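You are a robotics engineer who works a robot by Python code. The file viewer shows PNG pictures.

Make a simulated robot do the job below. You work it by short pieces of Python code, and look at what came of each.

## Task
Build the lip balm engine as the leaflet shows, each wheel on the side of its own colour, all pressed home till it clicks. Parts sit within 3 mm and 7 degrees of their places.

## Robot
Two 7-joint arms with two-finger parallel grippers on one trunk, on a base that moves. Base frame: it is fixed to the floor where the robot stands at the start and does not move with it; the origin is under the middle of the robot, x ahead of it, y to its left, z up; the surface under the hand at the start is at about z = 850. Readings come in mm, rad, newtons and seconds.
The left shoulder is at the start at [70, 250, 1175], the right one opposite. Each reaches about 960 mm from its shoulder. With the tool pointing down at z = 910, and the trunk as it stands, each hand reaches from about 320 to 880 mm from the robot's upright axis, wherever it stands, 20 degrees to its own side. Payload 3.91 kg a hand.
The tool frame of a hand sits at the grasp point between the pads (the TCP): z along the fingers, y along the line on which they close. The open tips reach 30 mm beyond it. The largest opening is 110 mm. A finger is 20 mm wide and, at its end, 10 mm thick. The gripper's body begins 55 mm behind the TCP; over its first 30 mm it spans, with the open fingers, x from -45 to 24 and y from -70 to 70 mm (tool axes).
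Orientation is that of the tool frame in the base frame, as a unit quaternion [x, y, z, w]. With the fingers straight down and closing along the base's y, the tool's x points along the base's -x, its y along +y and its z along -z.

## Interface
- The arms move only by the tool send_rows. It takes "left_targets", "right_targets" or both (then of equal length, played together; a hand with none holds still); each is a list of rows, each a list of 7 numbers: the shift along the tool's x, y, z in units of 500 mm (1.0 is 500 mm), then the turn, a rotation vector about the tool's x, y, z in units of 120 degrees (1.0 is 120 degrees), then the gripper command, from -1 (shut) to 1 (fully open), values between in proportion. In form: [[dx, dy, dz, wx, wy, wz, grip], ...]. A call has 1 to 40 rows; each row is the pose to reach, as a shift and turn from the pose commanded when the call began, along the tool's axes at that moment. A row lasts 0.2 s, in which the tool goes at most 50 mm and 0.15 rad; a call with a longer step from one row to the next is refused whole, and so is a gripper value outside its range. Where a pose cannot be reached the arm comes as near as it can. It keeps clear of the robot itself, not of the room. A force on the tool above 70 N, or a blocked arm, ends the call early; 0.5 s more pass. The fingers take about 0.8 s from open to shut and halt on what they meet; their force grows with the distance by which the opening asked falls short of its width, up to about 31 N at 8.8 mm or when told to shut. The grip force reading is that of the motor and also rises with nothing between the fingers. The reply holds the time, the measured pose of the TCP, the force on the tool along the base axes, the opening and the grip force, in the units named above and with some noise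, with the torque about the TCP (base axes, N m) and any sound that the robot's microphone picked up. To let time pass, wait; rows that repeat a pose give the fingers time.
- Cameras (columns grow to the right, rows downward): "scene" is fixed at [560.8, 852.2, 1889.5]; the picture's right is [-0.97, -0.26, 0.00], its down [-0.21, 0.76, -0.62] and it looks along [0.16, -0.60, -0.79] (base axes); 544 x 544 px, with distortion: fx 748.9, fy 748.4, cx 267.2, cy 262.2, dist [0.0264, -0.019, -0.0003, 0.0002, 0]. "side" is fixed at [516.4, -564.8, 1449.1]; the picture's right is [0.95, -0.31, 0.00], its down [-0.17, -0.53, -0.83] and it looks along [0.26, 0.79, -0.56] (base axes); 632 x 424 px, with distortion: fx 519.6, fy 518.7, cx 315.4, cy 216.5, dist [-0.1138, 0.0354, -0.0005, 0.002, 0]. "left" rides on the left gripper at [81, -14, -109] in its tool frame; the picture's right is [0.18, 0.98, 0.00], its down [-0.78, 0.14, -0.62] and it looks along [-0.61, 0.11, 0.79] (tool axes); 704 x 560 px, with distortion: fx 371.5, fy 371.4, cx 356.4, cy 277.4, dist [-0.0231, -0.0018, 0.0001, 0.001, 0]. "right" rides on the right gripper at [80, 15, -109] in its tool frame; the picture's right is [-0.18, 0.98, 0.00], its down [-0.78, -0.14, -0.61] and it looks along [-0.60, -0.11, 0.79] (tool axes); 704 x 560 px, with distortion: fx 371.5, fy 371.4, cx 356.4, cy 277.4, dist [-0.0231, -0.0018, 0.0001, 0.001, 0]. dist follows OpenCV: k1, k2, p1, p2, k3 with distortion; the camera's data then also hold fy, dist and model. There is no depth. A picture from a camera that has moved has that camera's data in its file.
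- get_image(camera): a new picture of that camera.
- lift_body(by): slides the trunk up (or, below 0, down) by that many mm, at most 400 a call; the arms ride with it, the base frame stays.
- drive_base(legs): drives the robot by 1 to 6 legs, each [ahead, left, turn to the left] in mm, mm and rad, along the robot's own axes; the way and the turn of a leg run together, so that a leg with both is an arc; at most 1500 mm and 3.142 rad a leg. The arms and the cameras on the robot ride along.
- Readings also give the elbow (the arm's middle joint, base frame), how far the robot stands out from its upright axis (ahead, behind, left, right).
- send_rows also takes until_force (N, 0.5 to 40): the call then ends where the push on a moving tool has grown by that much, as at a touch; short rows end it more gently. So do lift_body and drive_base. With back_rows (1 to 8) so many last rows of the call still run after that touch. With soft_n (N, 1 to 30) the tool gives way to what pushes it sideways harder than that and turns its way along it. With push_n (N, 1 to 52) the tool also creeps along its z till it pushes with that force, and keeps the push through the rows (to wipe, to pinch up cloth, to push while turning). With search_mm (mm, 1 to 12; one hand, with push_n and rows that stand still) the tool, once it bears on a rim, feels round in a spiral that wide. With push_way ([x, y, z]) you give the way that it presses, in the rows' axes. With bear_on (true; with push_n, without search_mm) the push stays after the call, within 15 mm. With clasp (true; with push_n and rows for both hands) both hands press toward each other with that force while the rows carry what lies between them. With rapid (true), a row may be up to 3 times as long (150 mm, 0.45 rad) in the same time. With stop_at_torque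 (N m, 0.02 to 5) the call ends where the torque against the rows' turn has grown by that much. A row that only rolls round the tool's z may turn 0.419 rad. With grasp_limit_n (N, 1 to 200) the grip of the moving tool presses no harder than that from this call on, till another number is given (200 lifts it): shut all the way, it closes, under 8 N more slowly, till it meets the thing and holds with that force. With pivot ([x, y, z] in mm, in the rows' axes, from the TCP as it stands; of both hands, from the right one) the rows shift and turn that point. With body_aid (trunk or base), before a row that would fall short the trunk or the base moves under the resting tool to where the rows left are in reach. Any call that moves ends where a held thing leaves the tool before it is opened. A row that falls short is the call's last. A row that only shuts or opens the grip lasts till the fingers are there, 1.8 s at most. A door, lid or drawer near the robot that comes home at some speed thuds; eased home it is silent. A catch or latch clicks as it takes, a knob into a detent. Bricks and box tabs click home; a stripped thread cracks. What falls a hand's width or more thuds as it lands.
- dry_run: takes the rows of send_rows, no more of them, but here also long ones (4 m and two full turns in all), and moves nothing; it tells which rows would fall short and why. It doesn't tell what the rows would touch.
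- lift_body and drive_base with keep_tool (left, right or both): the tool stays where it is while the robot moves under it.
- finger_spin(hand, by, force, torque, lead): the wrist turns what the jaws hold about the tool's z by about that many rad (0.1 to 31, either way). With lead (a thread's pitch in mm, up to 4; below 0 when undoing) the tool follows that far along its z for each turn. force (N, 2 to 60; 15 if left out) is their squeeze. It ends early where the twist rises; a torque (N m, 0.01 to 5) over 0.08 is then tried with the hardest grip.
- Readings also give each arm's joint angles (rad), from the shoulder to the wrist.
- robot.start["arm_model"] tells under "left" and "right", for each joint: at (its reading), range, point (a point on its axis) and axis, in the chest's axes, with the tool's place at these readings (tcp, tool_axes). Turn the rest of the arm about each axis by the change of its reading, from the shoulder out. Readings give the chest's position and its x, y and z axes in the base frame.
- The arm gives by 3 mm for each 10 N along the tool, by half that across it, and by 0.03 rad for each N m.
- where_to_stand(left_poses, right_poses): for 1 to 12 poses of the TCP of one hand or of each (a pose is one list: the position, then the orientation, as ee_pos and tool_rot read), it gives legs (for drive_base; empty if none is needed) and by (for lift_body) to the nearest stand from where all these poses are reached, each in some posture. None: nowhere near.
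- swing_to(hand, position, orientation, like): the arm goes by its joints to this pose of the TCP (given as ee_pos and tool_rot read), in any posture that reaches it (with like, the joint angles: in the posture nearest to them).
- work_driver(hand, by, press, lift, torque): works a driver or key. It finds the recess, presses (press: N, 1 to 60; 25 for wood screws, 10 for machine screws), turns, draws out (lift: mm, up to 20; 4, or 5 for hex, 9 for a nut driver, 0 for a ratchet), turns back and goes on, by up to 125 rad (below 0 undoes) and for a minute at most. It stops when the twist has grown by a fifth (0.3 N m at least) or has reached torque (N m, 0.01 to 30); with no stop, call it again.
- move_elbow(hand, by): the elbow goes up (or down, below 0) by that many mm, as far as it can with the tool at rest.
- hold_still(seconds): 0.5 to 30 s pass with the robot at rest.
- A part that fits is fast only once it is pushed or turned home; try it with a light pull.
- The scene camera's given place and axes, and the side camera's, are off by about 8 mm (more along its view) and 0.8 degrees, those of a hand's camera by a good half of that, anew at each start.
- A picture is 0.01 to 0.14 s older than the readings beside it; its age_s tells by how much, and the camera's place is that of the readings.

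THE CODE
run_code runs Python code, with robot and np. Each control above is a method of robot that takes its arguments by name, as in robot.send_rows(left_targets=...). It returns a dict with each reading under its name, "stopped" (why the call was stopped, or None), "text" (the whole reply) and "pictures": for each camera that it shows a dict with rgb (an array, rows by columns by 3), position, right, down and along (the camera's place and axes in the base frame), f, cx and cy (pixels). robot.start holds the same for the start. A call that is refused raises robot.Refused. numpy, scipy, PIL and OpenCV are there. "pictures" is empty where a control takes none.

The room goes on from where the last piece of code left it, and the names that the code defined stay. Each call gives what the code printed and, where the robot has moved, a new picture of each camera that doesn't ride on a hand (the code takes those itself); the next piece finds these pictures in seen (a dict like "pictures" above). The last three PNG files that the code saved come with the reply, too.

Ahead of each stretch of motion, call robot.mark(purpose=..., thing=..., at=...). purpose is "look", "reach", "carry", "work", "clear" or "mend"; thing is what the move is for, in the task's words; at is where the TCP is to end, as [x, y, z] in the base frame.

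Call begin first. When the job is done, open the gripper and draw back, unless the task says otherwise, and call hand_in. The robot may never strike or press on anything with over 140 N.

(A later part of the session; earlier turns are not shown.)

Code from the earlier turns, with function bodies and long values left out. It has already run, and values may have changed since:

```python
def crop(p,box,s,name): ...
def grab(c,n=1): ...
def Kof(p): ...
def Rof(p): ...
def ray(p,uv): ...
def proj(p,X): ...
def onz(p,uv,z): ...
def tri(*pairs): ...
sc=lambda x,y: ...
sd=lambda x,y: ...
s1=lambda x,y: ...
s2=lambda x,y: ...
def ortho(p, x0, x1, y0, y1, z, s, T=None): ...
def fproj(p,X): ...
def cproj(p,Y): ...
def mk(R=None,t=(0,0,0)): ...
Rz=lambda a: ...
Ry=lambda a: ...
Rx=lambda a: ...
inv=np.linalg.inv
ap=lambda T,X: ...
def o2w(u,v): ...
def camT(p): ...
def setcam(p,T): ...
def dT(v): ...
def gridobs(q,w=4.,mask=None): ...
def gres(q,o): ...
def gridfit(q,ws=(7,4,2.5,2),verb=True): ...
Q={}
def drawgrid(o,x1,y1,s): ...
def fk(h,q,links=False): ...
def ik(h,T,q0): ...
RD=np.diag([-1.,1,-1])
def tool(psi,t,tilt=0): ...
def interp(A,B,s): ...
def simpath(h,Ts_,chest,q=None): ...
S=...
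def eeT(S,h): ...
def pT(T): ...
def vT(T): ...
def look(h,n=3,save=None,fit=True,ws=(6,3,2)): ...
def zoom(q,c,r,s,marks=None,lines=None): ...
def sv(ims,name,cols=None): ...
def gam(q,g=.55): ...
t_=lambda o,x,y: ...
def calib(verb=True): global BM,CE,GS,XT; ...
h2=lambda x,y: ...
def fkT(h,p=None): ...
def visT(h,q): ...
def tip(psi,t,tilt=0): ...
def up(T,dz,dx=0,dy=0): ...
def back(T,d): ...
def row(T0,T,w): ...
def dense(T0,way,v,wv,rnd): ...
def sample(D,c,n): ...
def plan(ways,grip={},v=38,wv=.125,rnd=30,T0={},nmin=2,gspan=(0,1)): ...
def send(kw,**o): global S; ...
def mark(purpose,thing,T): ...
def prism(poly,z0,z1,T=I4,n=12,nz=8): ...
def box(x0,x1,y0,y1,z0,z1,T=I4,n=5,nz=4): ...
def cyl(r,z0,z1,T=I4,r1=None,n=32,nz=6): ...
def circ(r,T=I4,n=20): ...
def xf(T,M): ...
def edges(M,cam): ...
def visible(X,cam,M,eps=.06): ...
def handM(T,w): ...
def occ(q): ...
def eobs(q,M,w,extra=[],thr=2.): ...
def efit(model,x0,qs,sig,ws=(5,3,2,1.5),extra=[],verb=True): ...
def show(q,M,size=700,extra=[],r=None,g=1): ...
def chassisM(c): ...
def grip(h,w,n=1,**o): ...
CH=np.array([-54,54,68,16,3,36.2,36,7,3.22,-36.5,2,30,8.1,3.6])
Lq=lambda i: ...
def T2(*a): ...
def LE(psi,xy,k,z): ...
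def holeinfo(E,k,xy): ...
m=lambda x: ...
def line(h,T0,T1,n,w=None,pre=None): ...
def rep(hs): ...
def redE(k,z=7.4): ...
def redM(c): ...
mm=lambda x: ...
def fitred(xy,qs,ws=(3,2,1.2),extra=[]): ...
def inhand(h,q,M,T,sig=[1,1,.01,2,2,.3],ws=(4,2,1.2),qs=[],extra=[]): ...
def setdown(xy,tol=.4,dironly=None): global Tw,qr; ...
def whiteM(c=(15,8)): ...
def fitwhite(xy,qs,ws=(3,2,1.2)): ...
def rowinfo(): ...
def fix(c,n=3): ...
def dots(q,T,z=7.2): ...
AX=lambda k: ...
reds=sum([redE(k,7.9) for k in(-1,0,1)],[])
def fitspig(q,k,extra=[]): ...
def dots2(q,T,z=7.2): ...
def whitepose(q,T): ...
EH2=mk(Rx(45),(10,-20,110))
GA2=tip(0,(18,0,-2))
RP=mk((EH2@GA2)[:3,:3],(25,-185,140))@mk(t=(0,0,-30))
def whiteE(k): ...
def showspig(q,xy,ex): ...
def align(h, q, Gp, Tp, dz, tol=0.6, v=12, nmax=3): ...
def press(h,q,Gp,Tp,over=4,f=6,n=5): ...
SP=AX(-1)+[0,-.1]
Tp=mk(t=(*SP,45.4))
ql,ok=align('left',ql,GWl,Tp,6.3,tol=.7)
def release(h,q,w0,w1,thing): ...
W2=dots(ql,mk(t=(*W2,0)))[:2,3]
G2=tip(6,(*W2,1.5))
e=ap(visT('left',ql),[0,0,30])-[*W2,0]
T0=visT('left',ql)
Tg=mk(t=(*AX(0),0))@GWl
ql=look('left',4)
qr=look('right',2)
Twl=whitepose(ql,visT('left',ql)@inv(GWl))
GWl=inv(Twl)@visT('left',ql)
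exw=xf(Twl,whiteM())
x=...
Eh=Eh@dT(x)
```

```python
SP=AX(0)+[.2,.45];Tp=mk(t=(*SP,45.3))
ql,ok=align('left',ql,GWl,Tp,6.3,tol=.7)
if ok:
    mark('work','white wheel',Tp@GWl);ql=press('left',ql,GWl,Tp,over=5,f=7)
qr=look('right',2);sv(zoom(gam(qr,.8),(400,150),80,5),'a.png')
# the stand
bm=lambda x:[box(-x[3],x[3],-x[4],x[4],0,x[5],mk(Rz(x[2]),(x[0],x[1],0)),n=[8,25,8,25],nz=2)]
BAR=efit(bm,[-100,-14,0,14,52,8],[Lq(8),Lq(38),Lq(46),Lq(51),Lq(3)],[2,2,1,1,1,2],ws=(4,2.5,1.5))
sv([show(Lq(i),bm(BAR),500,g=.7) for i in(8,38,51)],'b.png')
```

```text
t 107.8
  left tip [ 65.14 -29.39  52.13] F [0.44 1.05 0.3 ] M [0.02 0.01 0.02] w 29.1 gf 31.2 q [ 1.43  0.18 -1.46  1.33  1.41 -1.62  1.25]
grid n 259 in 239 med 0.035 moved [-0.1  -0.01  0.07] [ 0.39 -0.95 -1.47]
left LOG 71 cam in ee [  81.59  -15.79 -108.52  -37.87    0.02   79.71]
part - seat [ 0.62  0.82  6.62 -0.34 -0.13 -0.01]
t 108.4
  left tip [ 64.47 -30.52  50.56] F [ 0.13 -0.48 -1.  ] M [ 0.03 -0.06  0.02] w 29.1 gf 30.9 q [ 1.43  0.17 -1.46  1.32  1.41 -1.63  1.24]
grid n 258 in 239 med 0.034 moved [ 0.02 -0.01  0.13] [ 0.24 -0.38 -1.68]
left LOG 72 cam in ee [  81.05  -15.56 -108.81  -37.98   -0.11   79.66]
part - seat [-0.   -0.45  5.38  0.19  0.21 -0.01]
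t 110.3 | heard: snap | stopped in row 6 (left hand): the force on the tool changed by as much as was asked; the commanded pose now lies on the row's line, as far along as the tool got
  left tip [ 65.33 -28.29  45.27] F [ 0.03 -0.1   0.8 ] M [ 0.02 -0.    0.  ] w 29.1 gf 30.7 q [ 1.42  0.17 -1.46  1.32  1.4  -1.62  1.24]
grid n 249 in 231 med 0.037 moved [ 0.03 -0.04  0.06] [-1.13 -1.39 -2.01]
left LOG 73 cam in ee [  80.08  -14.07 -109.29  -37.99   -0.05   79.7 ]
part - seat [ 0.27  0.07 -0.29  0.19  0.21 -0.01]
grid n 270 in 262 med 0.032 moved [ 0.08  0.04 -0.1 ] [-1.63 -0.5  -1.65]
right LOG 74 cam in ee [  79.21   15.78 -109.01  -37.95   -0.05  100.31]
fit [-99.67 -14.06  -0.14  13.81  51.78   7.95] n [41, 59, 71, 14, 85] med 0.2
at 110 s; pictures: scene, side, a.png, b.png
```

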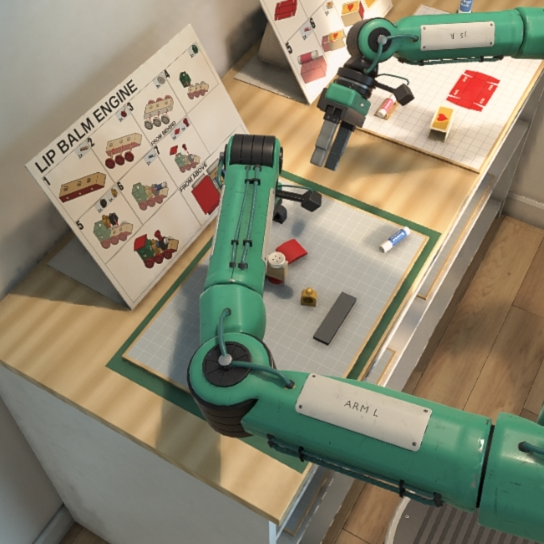

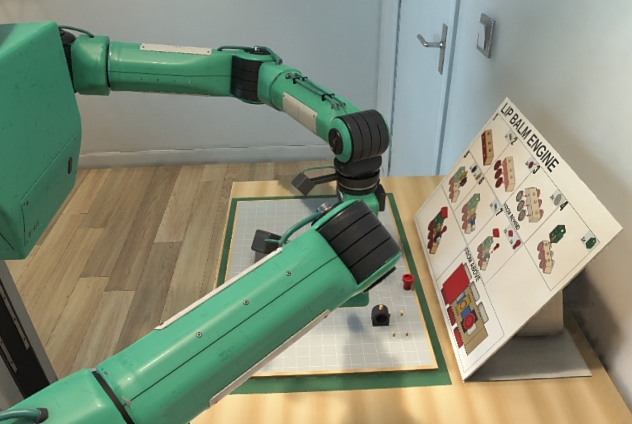

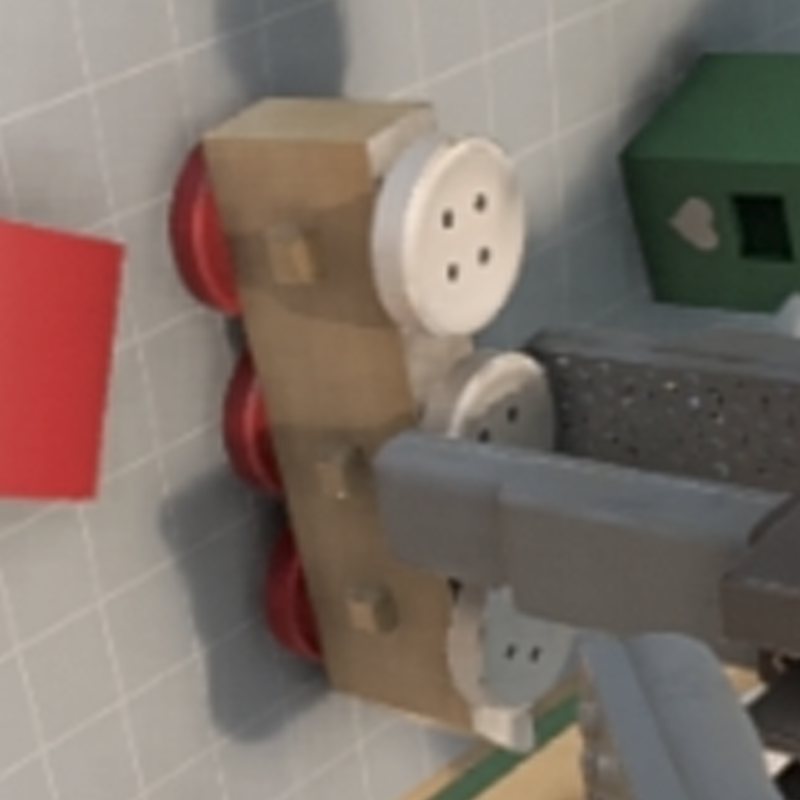

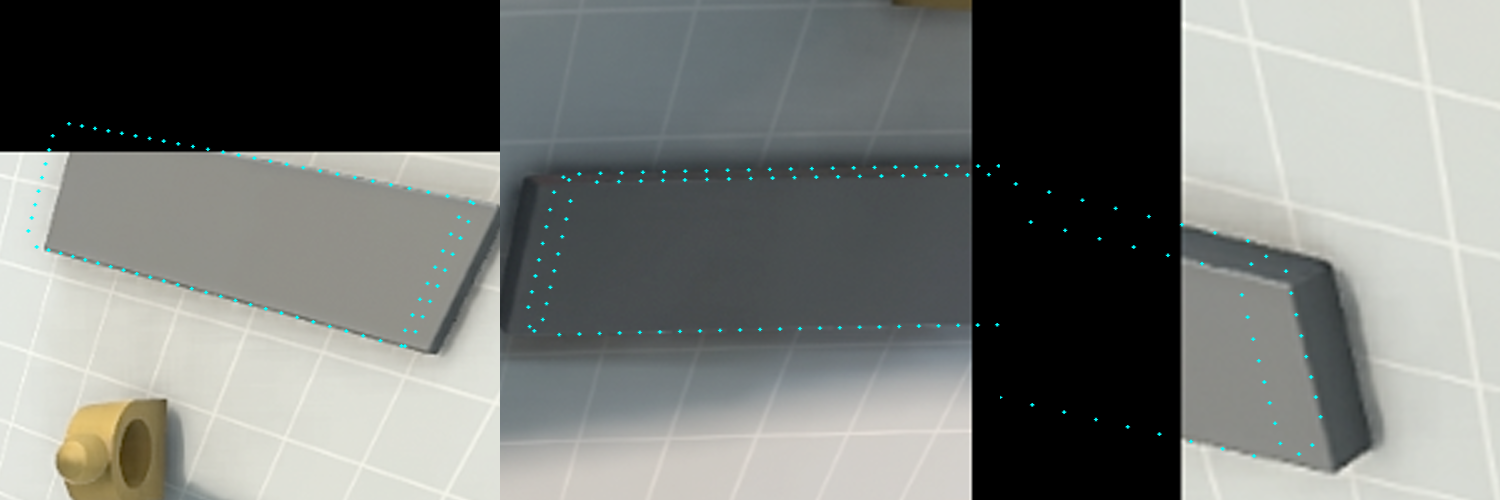

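```python
BAR=efit(bm,[-99.7,-9,0,13.9,52,8],[Lq(8),Lq(38),Lq(46),Lq(51),Lq(3)],[2,2,1,1,1,2],ws=(4,2.5,1.5))
whites=sum([whiteE(k) for k in(-1,0,1)],[])
x=efit(lambda x:xf(Eh@dT(x),chassisM(CH)[:1]),np.zeros(6),[ql,qr],[.05,1,.05,1,.02,1],ws=(3,2,1.2),extra=xf(Eh,reds+whites)+handM(visT('left',ql),29));Eh=Eh@dT(x)
GB2=mk(Rx(-90)@RD,(-18,17,7))@mk(t=(0,0,-30))
T0=visT('left',ql);Tg=Eh@GB2
mark('reach','chassis',Tg)
send({'left_targets':[row(T0,T0,w) for w in(25,33,40)]+[row(T0,interp(T0,Tg,s),40) for s in(.05,.35,.75,1)]})
ql=look('left',2);e=pT(inv(Tg)@visT('left',ql));print(e);assert np.abs(e[:3]).max()<2
grip('left',0,grasp_limit_n=12)
ql=look('left',2);T0=visT('left',ql)
mark('carry','chassis',EH2@GB2)
send(line('left',T0,up(T0,14),3))
ql=look('left',3,'b.png');qr=look('right',3);sv(zoom(gam(qr,.8),(400,150),80,5),'a.png')
```

```text
fit [-99.63  -7.68  -0.07  13.82  51.77   8.02] n [62, 79, 69, 30, 105] med 0.19
fit [ 0.    0.17  0.    0.41 -0.    0.1 ] n [45, 91] med 0.17
t 112.5
  left tip [ 46.37 -32.19  40.9 ] F [ 0.12 -0.07 -0.2 ] M [0.   0.03 0.  ] w 40.4 gf 0.1 q [ 1.4   0.19 -1.46  1.39  1.39 -1.61  1.3 ]
grid n 257 in 240 med 0.036 moved [0.03 0.08 0.01] [ 0.03  0.13 -1.54]
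left LOG 75 cam in ee [  81.14  -14.46 -107.8   -38.06   -0.02   79.78]
[ 0.57  0.41  0.73  0.02  0.01 -0.06]
t 113.6 | left_mean force: [-0.12, 0.16, -0.09] | right_mean force: [-0.09, 0.2, -0.19]
  left tip [ 47.69 -32.3   42.69] F [-0.27  0.24  0.1 ] M [ 0.   -0.01  0.01] w 23.6 gf 10.5 q [ 1.41  0.19 -1.46  1.4   1.39 -1.61  1.31]
grid n 255 in 245 med 0.036 moved [0.06 0.04 0.09] [ 0.29 -1.21 -1.11]
left LOG 76 cam in ee [  80.25  -15.81 -109.31  -37.97   -0.09   79.76]
t 114.6
  left tip [ 48.12 -32.49  56.45] F [-0.5   0.69 -1.2 ] M [-0.07 -0.01 -0.01] w 23.8 gf 10.8 q [ 1.42  0.19 -1.45  1.4   1.4  -1.64  1.31]
grid n 282 in 271 med 0.035 moved [ 0.02 -0.    0.06] [ 0.55 -1.37 -1.4 ]
left LOG 77 cam in ee [  79.89  -14.92 -110.54  -37.99   -0.05   79.77]
grid n 261 in 252 med 0.027 moved [ 0.07  0.04 -0.1 ] [-1.54 -0.64 -1.74]
right LOG 78 cam in ee [  79.12   15.8  -108.99  -37.96   -0.05  100.32]
at 115 s; pictures: scene, side, b.png, a.png
```

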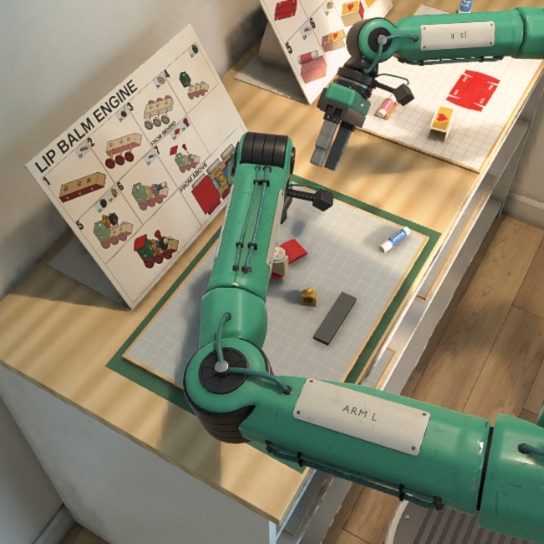

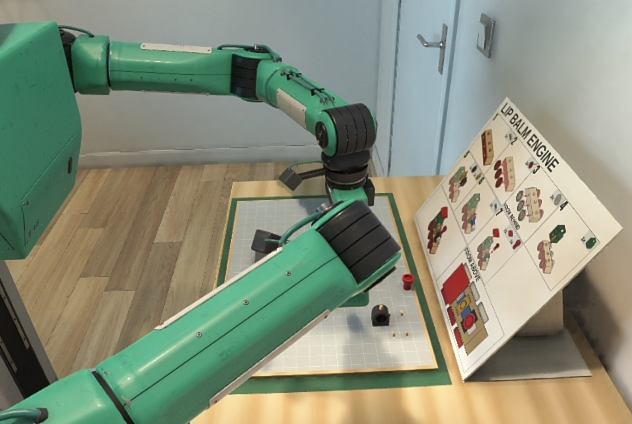

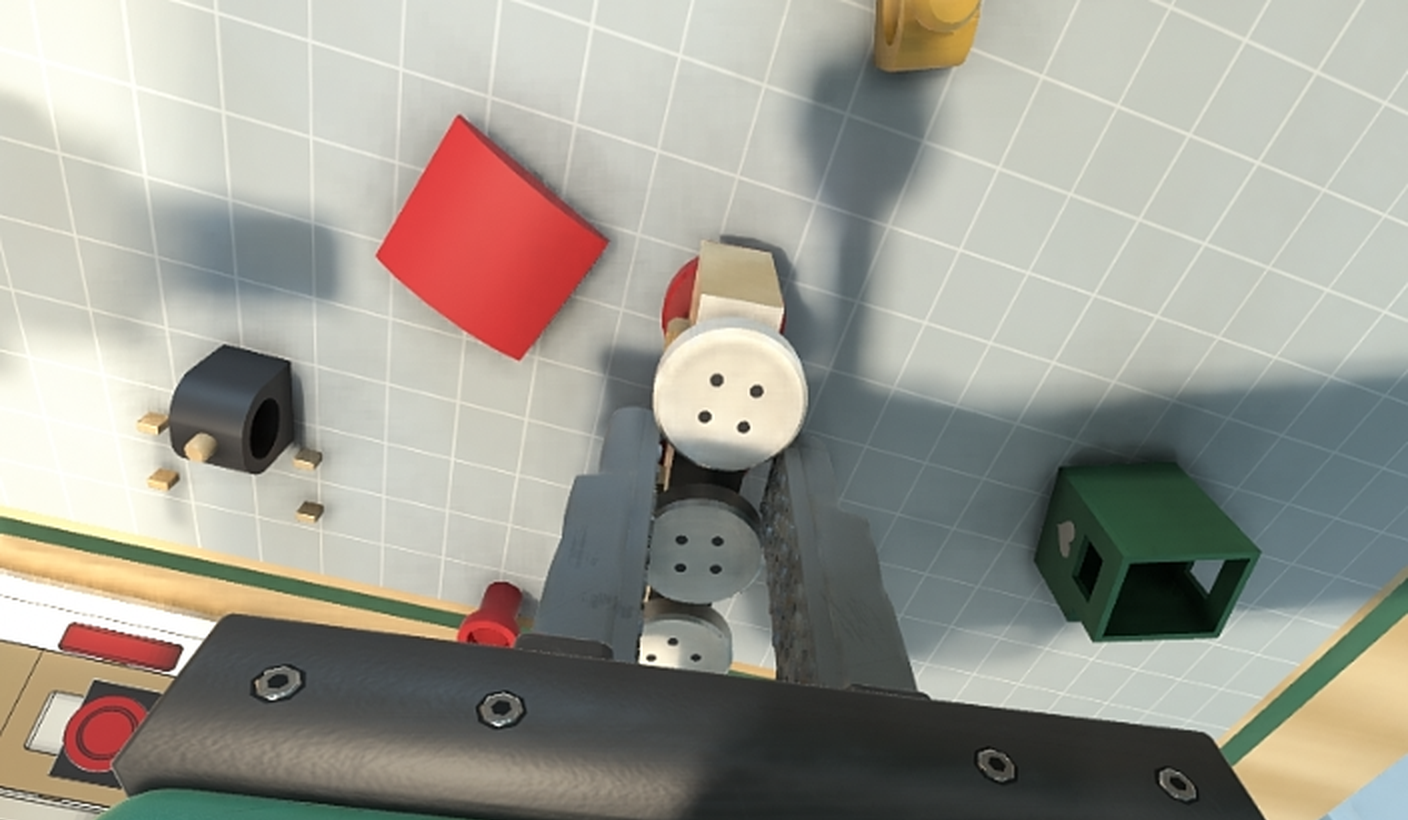

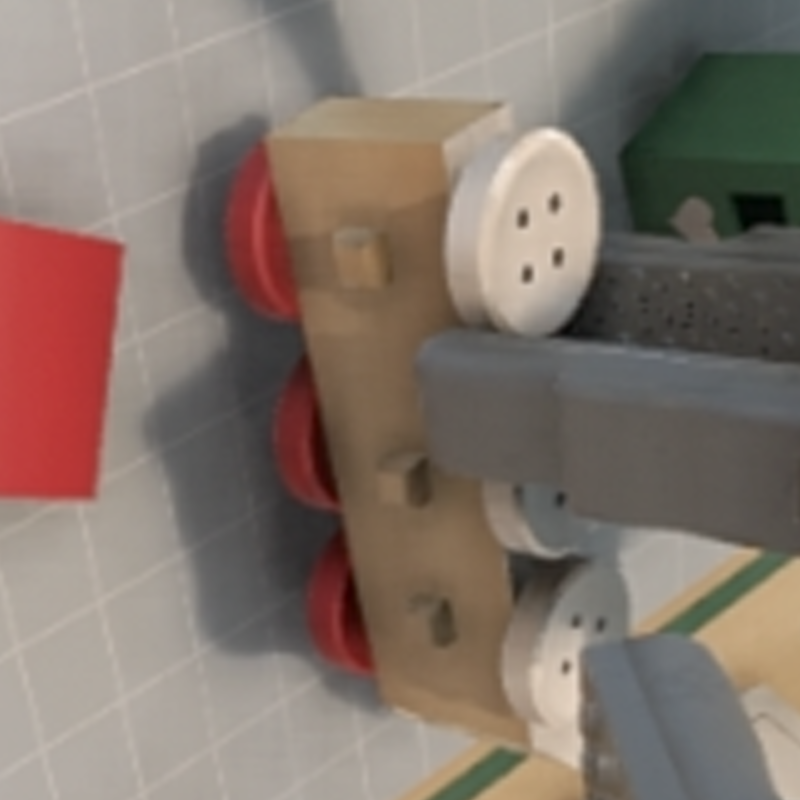

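```python
def rollM(): return chassisM(CH)[:4]+[m_ for k in(-1,0,1) for m_ in redE(k,8.2)[:1]+whiteE(k)[:1]]
def fitE(E,qs,sig=[1]*6,ws=(4,2,1.2),extra=[],M=None):
    M=M or rollM();x=efit(lambda x:xf(E@dT(x),M),np.zeros(6),qs,sig,ws=ws,extra=extra);E=E@dT(x);print('E',pT(E));return E
Eh=fitE(visT('left',ql)@inv(GB2),[ql,qr],extra=handM(visT('left',ql),24));GBm=inv(Eh)@visT('left',ql)
EH2=mk(Rx(45),(30,-35,95))
T0=visT('left',ql)
kw=plan({'left':[up(T0,30),EH2@GBm],'right':[back(EH2@GA2,70)]},T0={'left':T0,'right':visT('right',qr)},wv=.1,rnd=15)
print(robot.dry_run(**kw)['text'])
send(kw)
ql=look('left',3,'a.png');qr=look('right',3,'b.png')
Eh=fitE(visT('left',ql)@inv(GBm),[ql,qr],extra=handM(visT('left',ql),24))
sv([show(q,xf(Eh,rollM()),extra=handM(visT('left',ql),24)) for q in(ql,qr)],'c.png')
```

```text
fit [-0.56 -0.37  0.08 -0.48  0.54  0.54] n [191, 340] med 0.24
E [ 62.82 -24.12  40.32  89.51  -0.32   6.01]
every row is in reach
t 117.8
  left tip [ 13.64 -30.51 111.94] F [-0.02  0.82 -0.2 ] M [-0.01  0.02 -0.05] w 23.7 gf 9.7 q [ 1.14  0.52 -1.1   1.73  1.59 -1.17  1.06]
  right tip [ 48.19 -79.55 142.11] F [ 0.49 -0.28 -0.5 ] M [ 0.01 -0.01  0.01] w 70.2 gf 0.0 q [ 1.39  0.75 -1.36  1.66 -1.16  1.07 -2.37]
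grid n 255 in 234 med 0.036 moved [-0.02  0.03  0.08] [ 2.51 -0.61 -1.56]
left LOG 79 cam in ee [  80.82  -16.44 -108.17  -38.06    0.05   79.76]
grid n 210 in 203 med 0.038 moved [-0.05  0.19 -0.12] [-1.98  1.51 -2.36]
right LOG 80 cam in ee [  79.91   15.52 -107.86  -37.87   -0.17  100.38]
fit [ 0.19  0.49 -1.36 -0.03 -0.3  -0.46] n [187, 375] med 0.3
E [ 29.26 -34.92  94.07  45.33   1.21  -0.67]
at 118 s; pictures: scene, side, a.png, b.png, c.png
```

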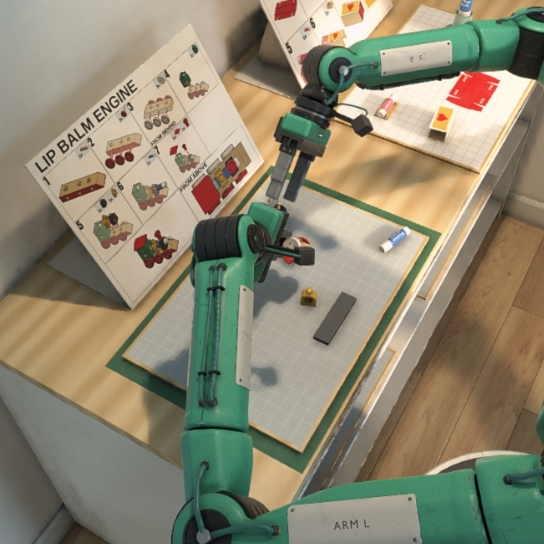

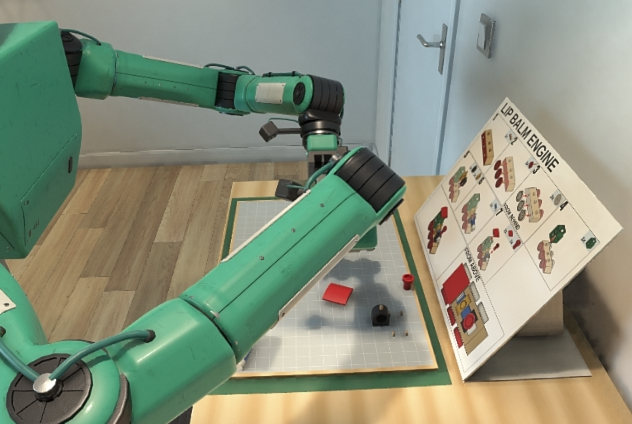

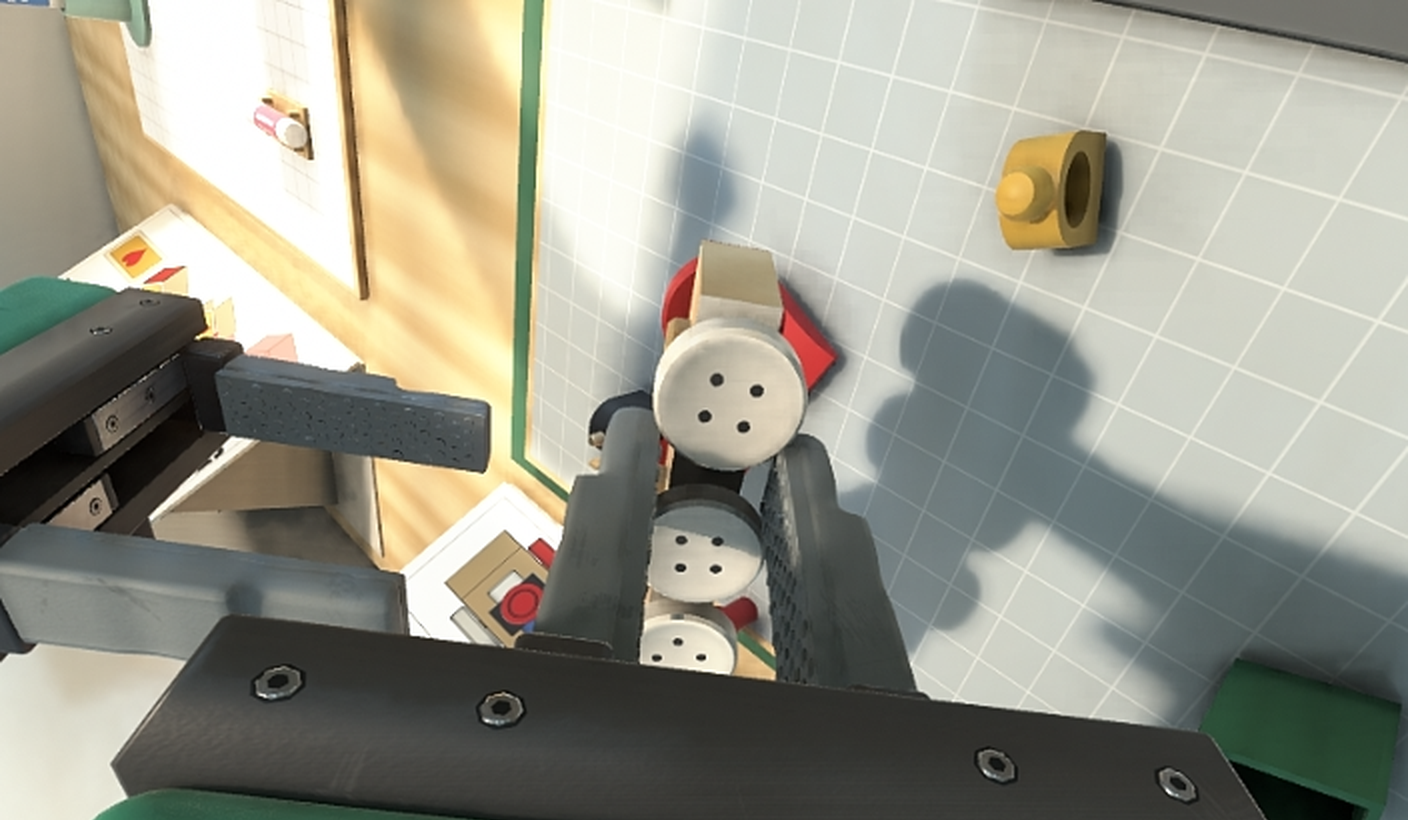

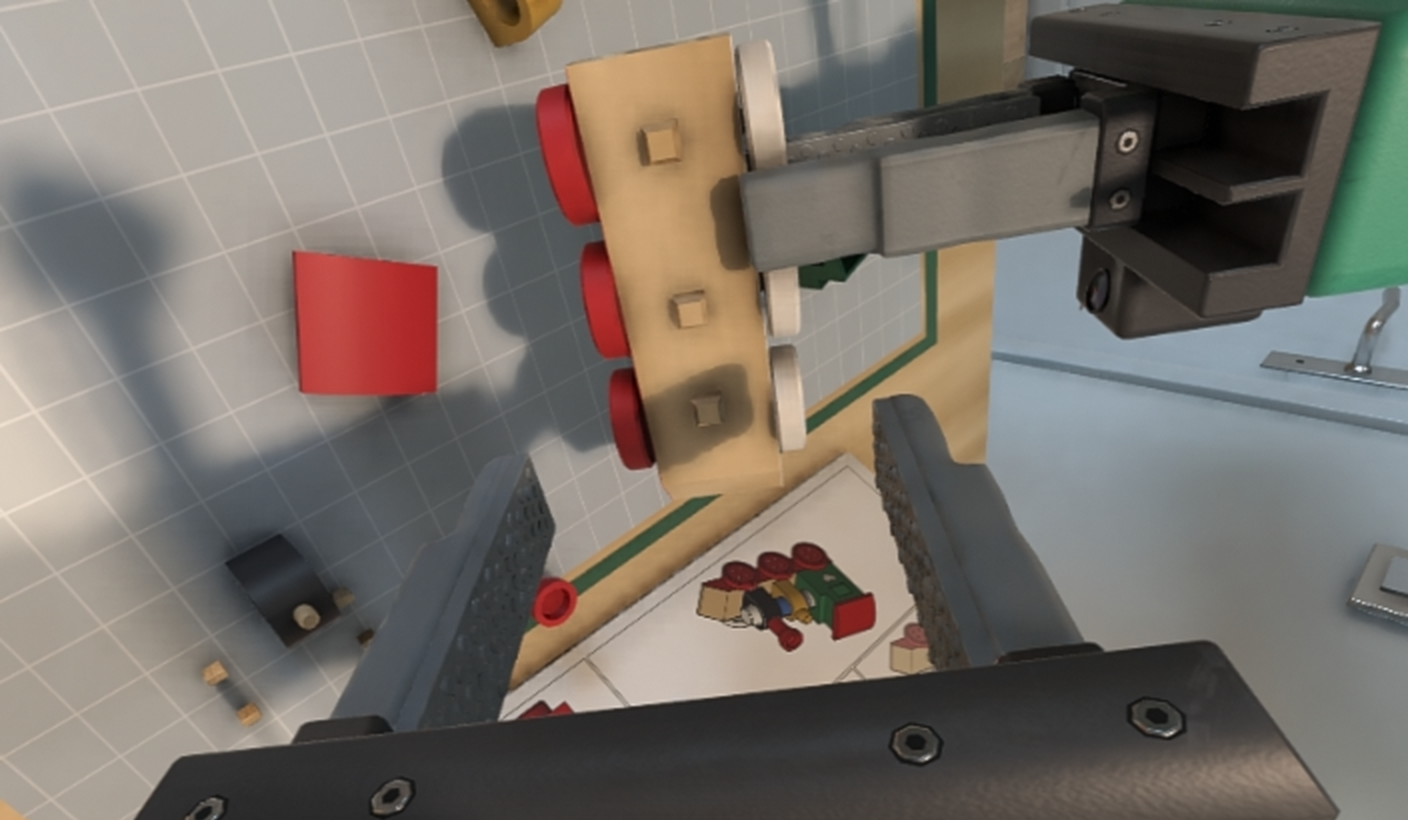

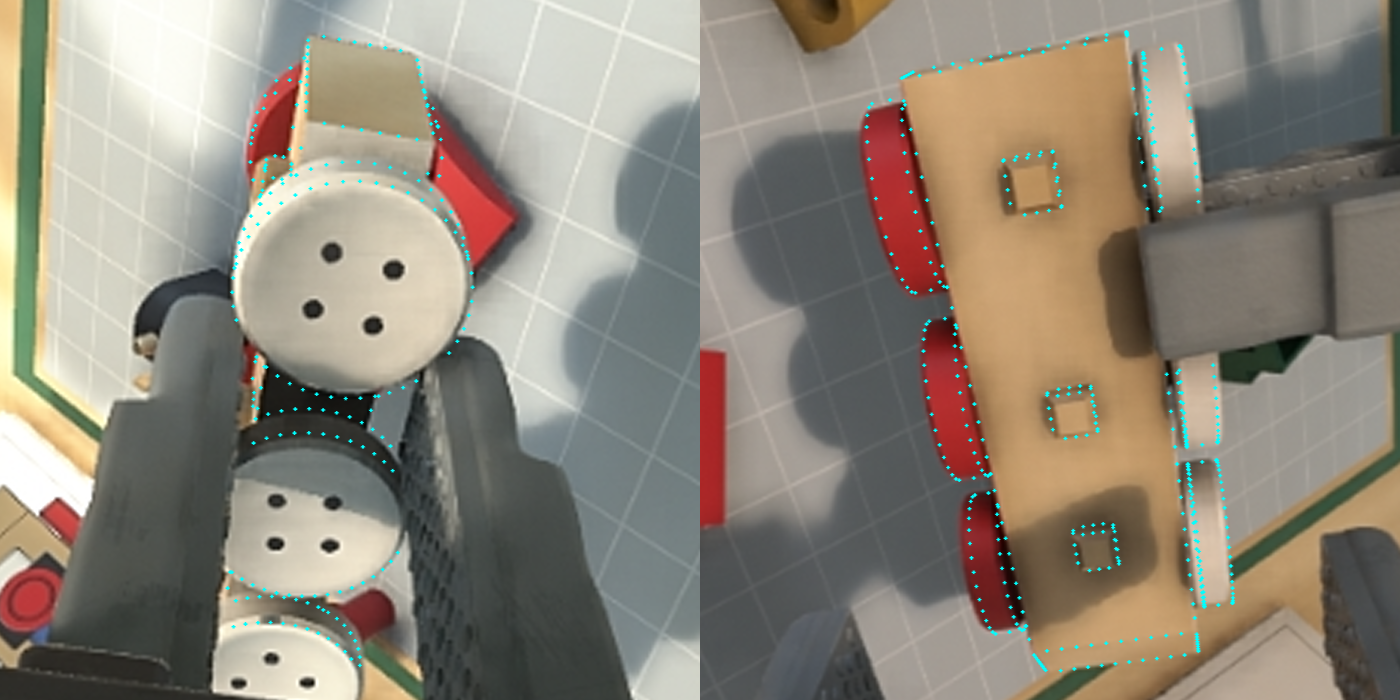

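```python
GA2=tip(0,(18,.5,-1.5));Tg=Eh@GA2
mark('reach','chassis',Tg)
send(plan({'right':[back(Tg,35),Tg]},v=20,T0={'right':visT('right',qr)},rnd=10))
qr=look('right',3);e=pT(inv(Tg)@visT('right',qr));print(e);assert np.abs(e[:3]).max()<2
grip('right',0,grasp_limit_n=18)
assert 49<S['right_width']<55
mark('clear','chassis',back(visT('left',ql),40))
grip('left',46,grasp_limit_n=200)
qr=look('right',3,'a.png');ql=look('left',3)
Eh=fitE(Eh,[ql,qr],extra=handM(visT('left',ql),46)+handM(visT('right',qr),53));GAm=inv(Eh)@visT('right',qr);print(pT(GAm))
# other parts
def cabM(c=(18,18,12,46,26,14.5,8.6)):
    a,b,f,H,h,hz,hr=c
    return [box(-a,f,-b,b,0,H,n=10,nz=[12,0,0,12]),box(f-3,a,-b,b,0,h,n=[1,10,1,0],nz=[0,8,8,0]),circ(hr,mk(Ry(90),(a,0,hz)))]
def fit3(M,x0,qs,c0=None,sc=.5,ws=(4,2.5,1.5,1.2),z=0,extra=[]):
    mm=lambda x:xf(mk(Rz(x[2]),(x[0],x[1],z)),M(x[3:]) if c0 is not None else M)
    x=efit(mm,list(x0)+list(c0 if c0 is not None else []),qs,[2,2,3]+[sc]*(len(c0) if c0 is not None else 0),ws=ws,extra=extra)
    return mk(Rz(x[2]),(x[0],x[1],z)),x[3:]
Tcab,CAB=fit3(cabM,(60.5,104,19),[Lq(i) for i in(29,42,45,54,58,61,77)],(18,18,12,46,26,14.5,8.6))
sv([show(Lq(i),xf(Tcab,cabM(CAB)),500,g=.6) for i in(29,42,54,58,61,77)],'b.png',3)
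```

```text
t 119.4
  right tip [ 47.58 -31.27  91.24] F [-1.    0.24 -0.1 ] M [-0.03 -0.01 -0.02] w 70.2 gf 0.1 q [ 1.33  0.66 -1.4   1.63 -1.23  0.99 -2.33]
grid n 122 in 114 med 0.037 moved [-0.07  0.15 -0.19] [-1.74  0.84 -2.17]
right LOG 81 cam in ee [  79.63   15.58 -107.45  -37.91    0.08  100.37]
[ 0.32 -0.71  0.61  0.16  0.09 -0.07]
t 124.6 | left_mean force: [-0.75, 0.51, -0.47] | right_mean force: [0.81, -0.61, -0.16]
  right tip [ 47.86 -32.86  91.7 ] F [ 0.92 -1.09  0.1 ] M [ 0.01 -0.03 -0.04] w 52.8 gf 17.8 q [ 1.33  0.65 -1.4   1.62 -1.23  0.99 -2.33]
t 126.1 | left_mean force: [-0.35, -0.08, 0.02] | right_mean force: [0.26, -0.46, -0.83]
  left tip [ 11.1  -29.53 110.35] F [-0.1  -0.03  0.9 ] M [-0.01  0.02  0.  ] w 45.7 gf 0.1 q [ 1.13  0.52 -1.1   1.73  1.59 -1.16  1.05]
grid n 115 in 107 med 0.033 moved [-0.01  0.22 -0.06] [-0.49  0.54 -1.46]
right LOG 82 cam in ee [  79.95   14.34 -108.44  -38.03   -0.11  100.23]
grid n 254 in 237 med 0.037 moved [-0.06  0.04  0.06] [ 1.5   0.72 -0.48]
left LOG 83 cam in ee [  82.36  -14.14 -109.4   -37.95   -0.02   79.79]
fit [ 0.84  0.34 -0.66 -0.46  0.11 -0.64] n [215, 380] med 0.29
E [ 28.8  -34.38  93.7   46.17   1.92  -0.89]
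[  18.46    0.88   29.01 -179.05    0.11 -179.42]
fit [ 61.11 103.06  19.19  18.58  17.47  11.05  47.2   25.23  17.28   8.39] n [43, 79, 82, 101, 100, 76, 75] med 0.13
at 129 s; pictures: scene, side, a.png, b.png
```

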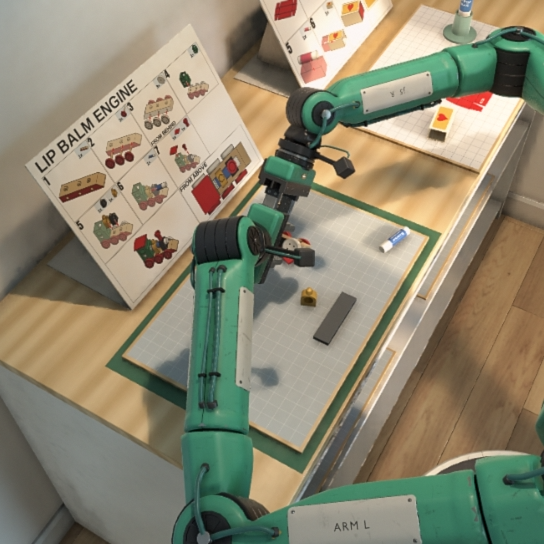

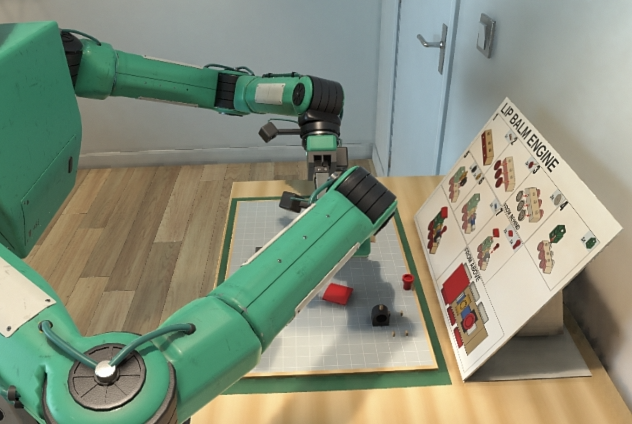

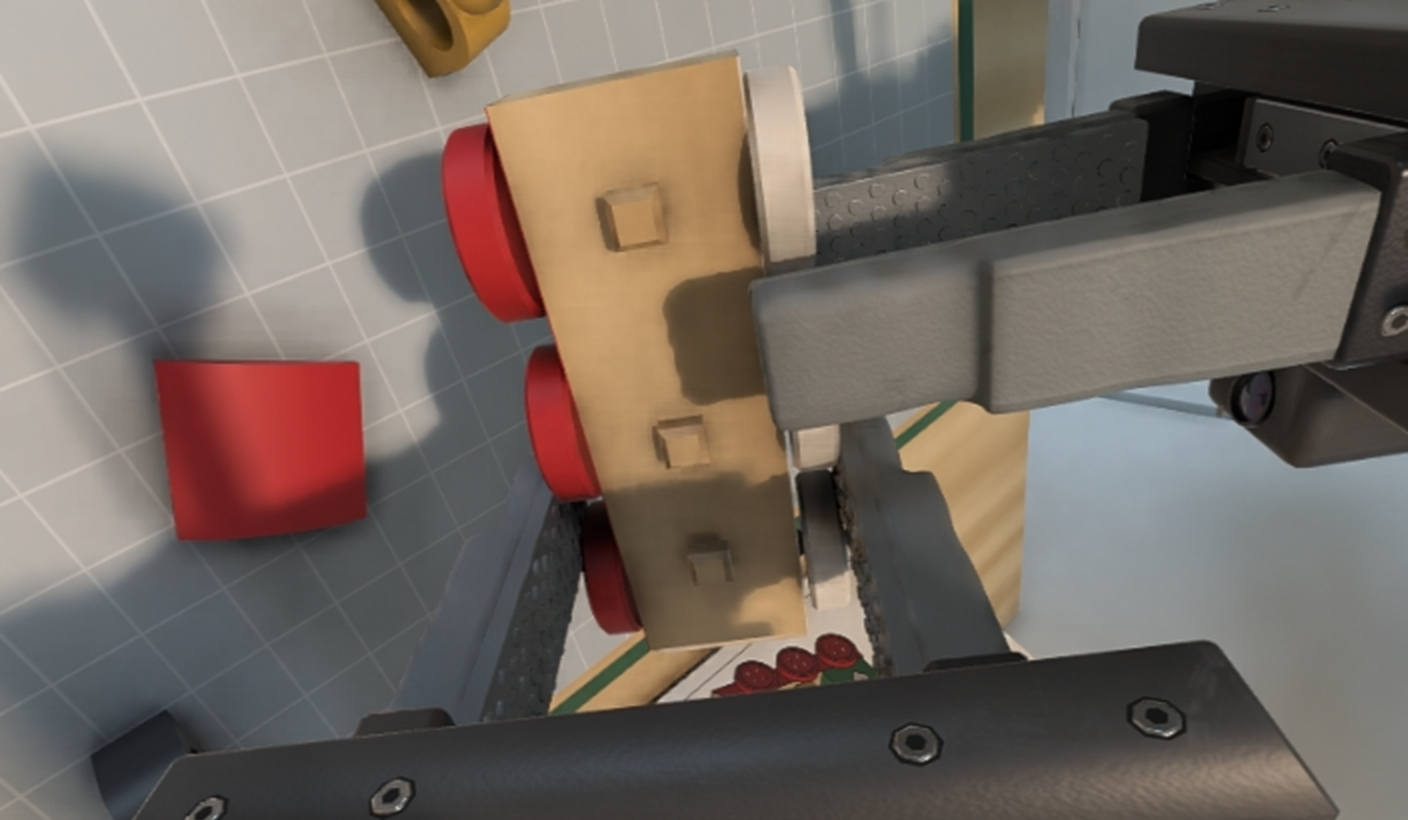

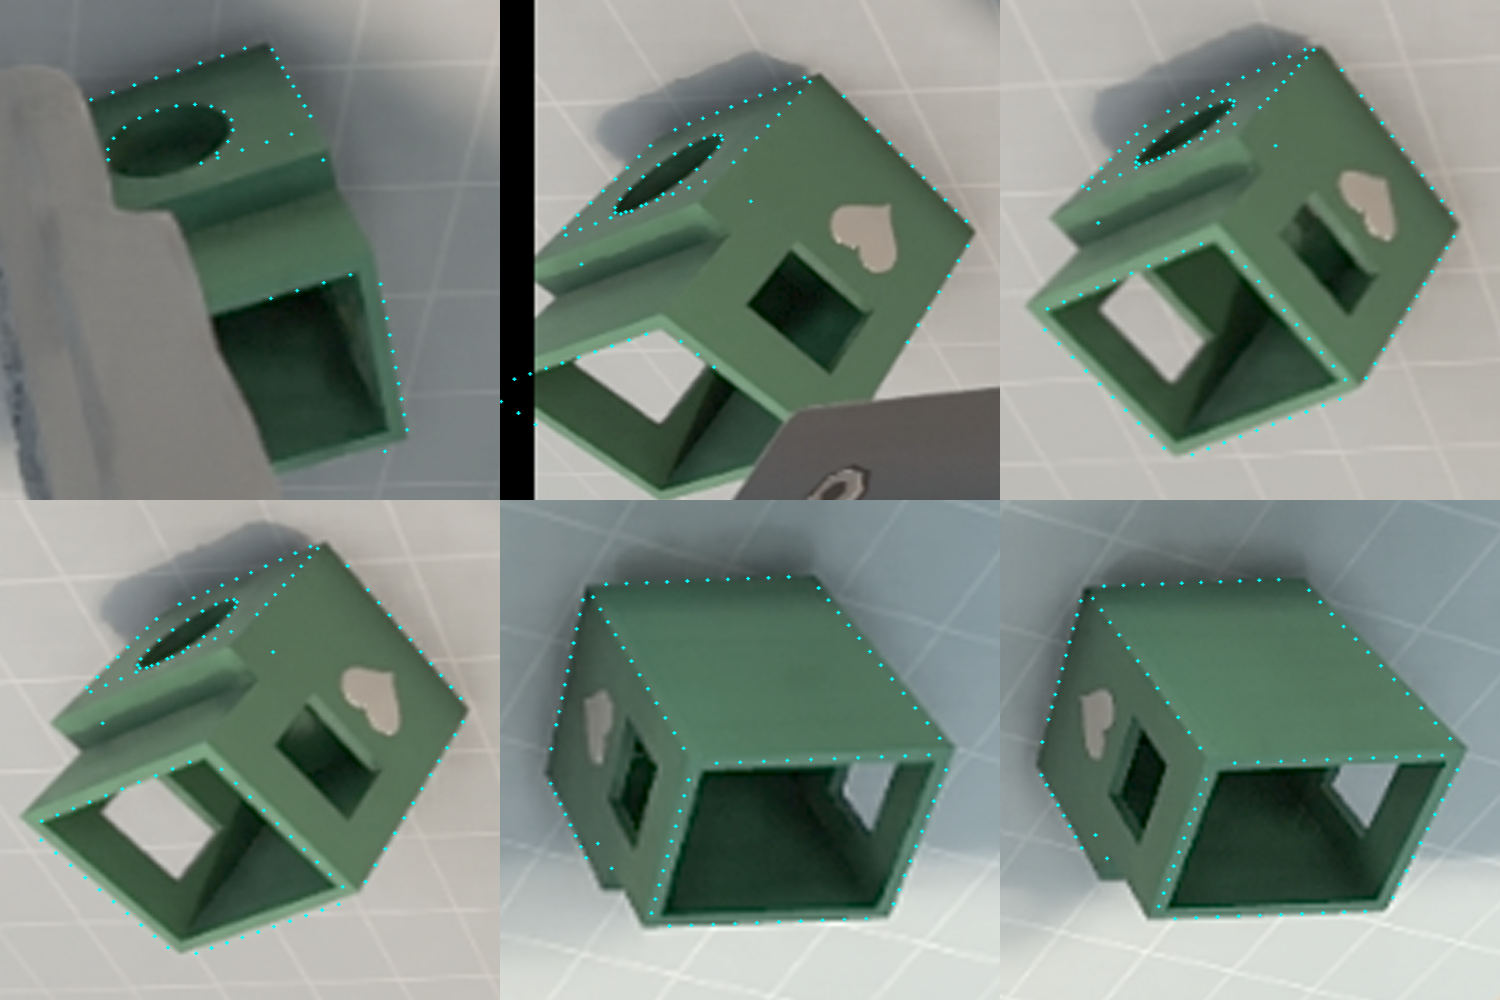

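```python
_vis0=visible
def visible(X,cam,M,eps=.06): return _vis0(X,cam,[m_ for m_ in M if not m_.get('ghost')],eps)
def cabM(c):
    a,b,f,H,h,hz,hr,t=c
    return [box(-a,f,-b,b,0,H,n=10,nz=[12,0,0,12]),box(f,a,-b,b,0,h,n=[1,10,1,0],nz=[0,8,8,0]),circ(hr,mk(Ry(90),(a,0,hz))),dict(box(-a+t,f-t,-b+t,b-t,H-20,H,n=10,nz=0),ghost=1)]
Tcab,CAB=fit3(cabM,(60.6,103.6,19),[Lq(i) for i in(29,42,45,54,58,61,77)],(18,18,12.5,46,32,18.5,8.6,2),ws=(2,1.5,1.2,1))
def ringM(c,top):
    w,t,hz,hr,pr,ph=c
    a=np.linspace(0,np.pi,17);poly=[(-w,0),(w,0)]+[(w*np.cos(v),hz+w*np.sin(v)) for v in a]
    M=[prism(poly,-t,t,mk(Rz(90)@Rx(90)),n=[8,6]+[1]*16+[6],nz=[5,5]+[0]*17)]
    return M+[circ(hr,mk(Ry(90),(s*t,0,hz))) for s in(-1,1)]+[cyl(pr,hz+w-2,ph,n=14,nz=3)]
Tyel,YEL=fit3(lambda c:ringM(c,0),(-45.2,-15.9,-67.5),[Lq(i) for i in(7,8,12,14,19,79)],(13,7,18.5,8.6,6.5,35),ws=(3,2,1.5,1.2))
Tblk,BLK=fit3(lambda c:ringM(c,0),(93.6,-155.8,-90),[Lq(i) for i in(4,13,19,42,49,54,58,80)],(13,9,18.5,8.6,3,37),ws=(3,2,1.5,1.2))
sv([show(Lq(i),xf(Tcab,cabM(CAB)),480,g=.6) for i in(29,54,77)]+[show(Lq(i),xf(Tyel,ringM(YEL,0)),480,g=.6) for i in(7,12,19)]+[show(Lq(i),xf(Tblk,ringM(BLK,0)),480,g=.6) for i in(13,49,58)],'b.png',3)
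```

```text
fit [ 60.85 103.53  19.2   18.51  18.04  12.52  45.95  32.66  16.89   8.46   2.15] n [53, 92, 131, 153, 157, 131, 132] med 0.08
fit [-45.41 -15.79 -69.28  13.01   7.03  16.94   8.52   6.04  34.16] n [74, 85, 97, 100, 94, 86] med 0.11
fit [  93.42 -155.89  -90.42   12.97    9.     16.92    8.54    2.87   36.29] n [79, 87, 20, 66, 75, 97, 96, 97] med 0.09
at 129 s; pictures: b.png
```

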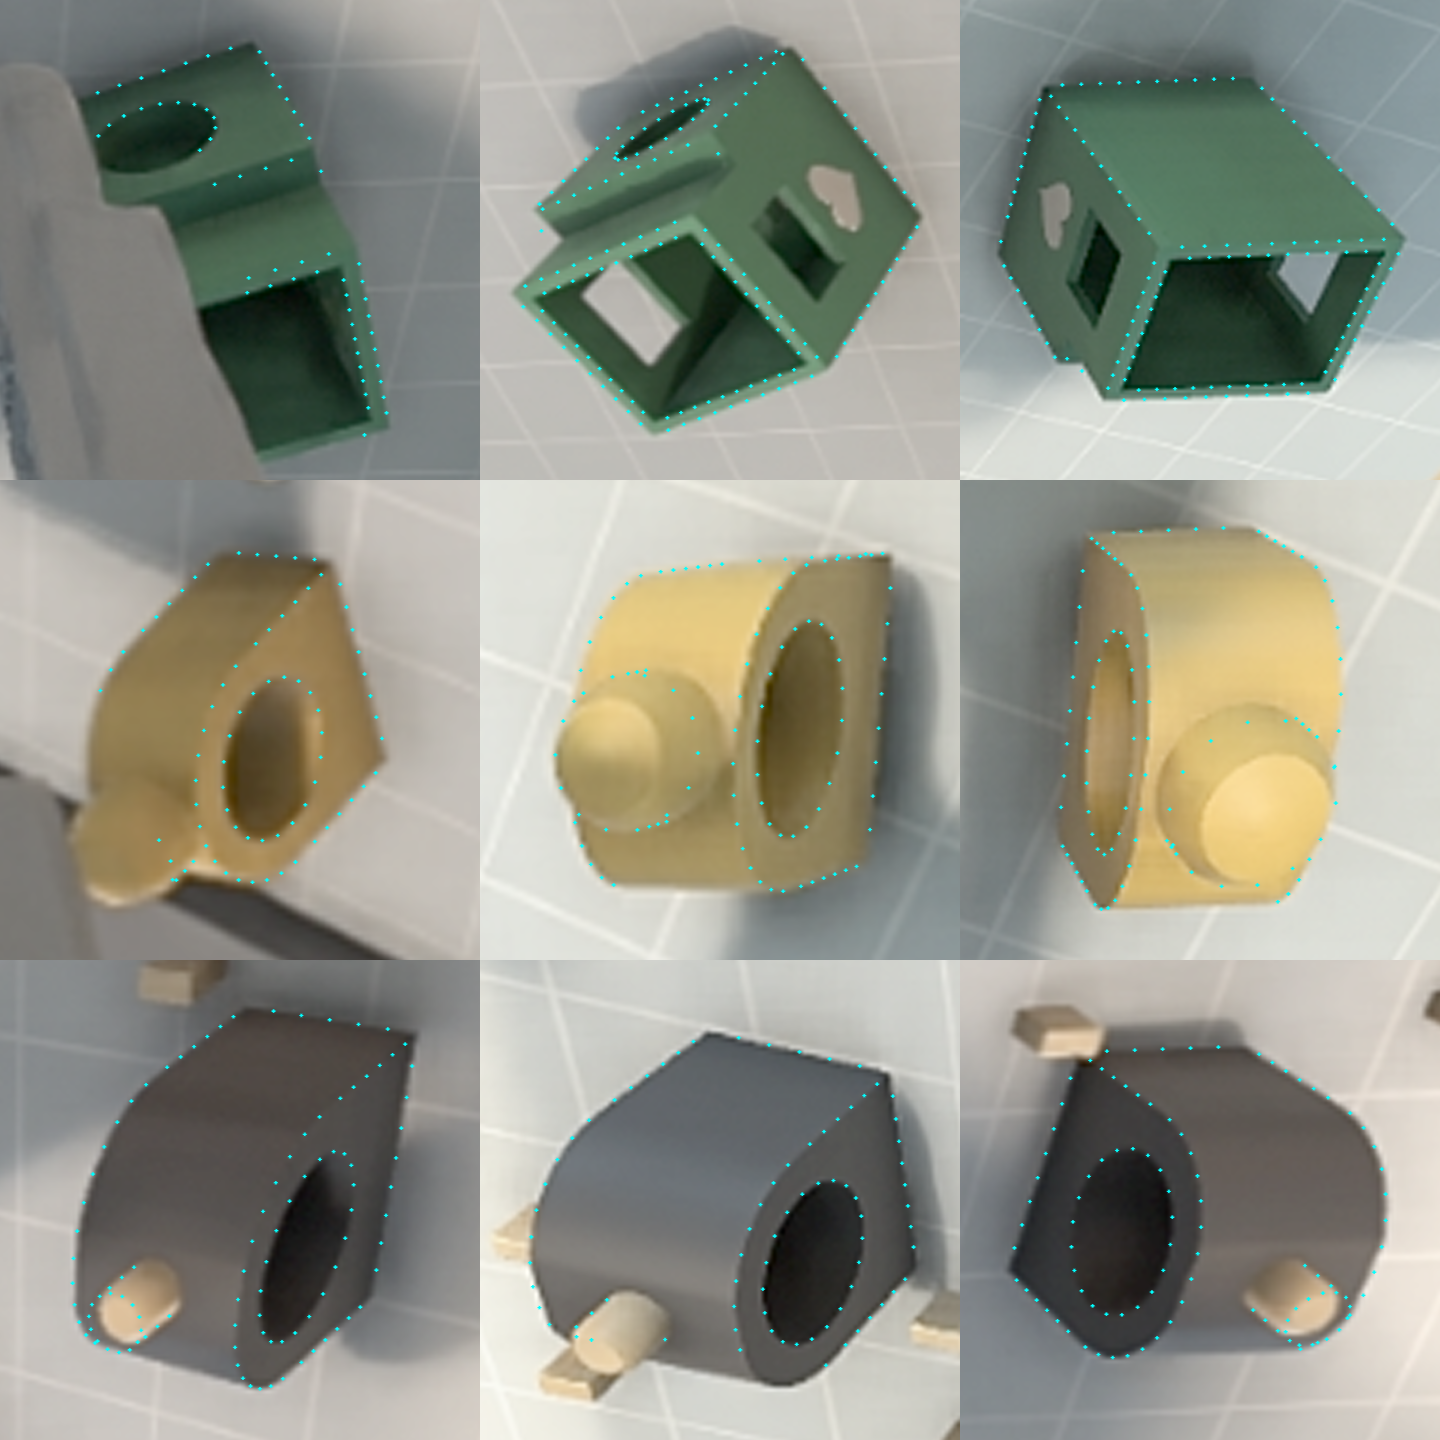

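```python
CAB=np.array([18.5,18,12.5,46,30,16.95,8.5,2.1])
ims=[ortho(gam(Lq(i),.7),-5,55,-30,30,0,10,Tcab@mk(np.array([[0,-1,0],[0,0,-1],[1,0,0.]]),(0,-18,0))) for i in(33,7)]
sv(ims,'a.png')
A=tri((Q['scene'],s1(1016,606)),(Q['side'],s2(287,1305)))[0];B=tri((Q['scene'],s1(487,1198)),(Q['side'],s2(65,570)))[0];C=tri((Q['scene'],s1(62,622)),(Q['side'],s2(480,32)))[0]
print(A,B,C)
ey=(B-A)/np.linalg.norm(B-A);ex_=C-B;ex_-=ey*(ex_@ey);ex_/=np.linalg.norm(ex_);TL=mk(np.c_[ex_,ey,np.cross(ex_,ey)],A)
ims=[ortho(Lq(i),0,90,10,200,0,4,TL) for i in(2,4,45,61,62,79)]
sv(ims,'b.png',2)
sv([ortho(Lq(i),0,100,230,360,0,6,TL) for i in(4,80)],'c.png')
```

```text
[ 196.1  -276.18   -2.87] [207.59 143.06  -2.71] [355.42 139.08 256.78]
at 129 s; pictures: a.png, b.png, c.png
```

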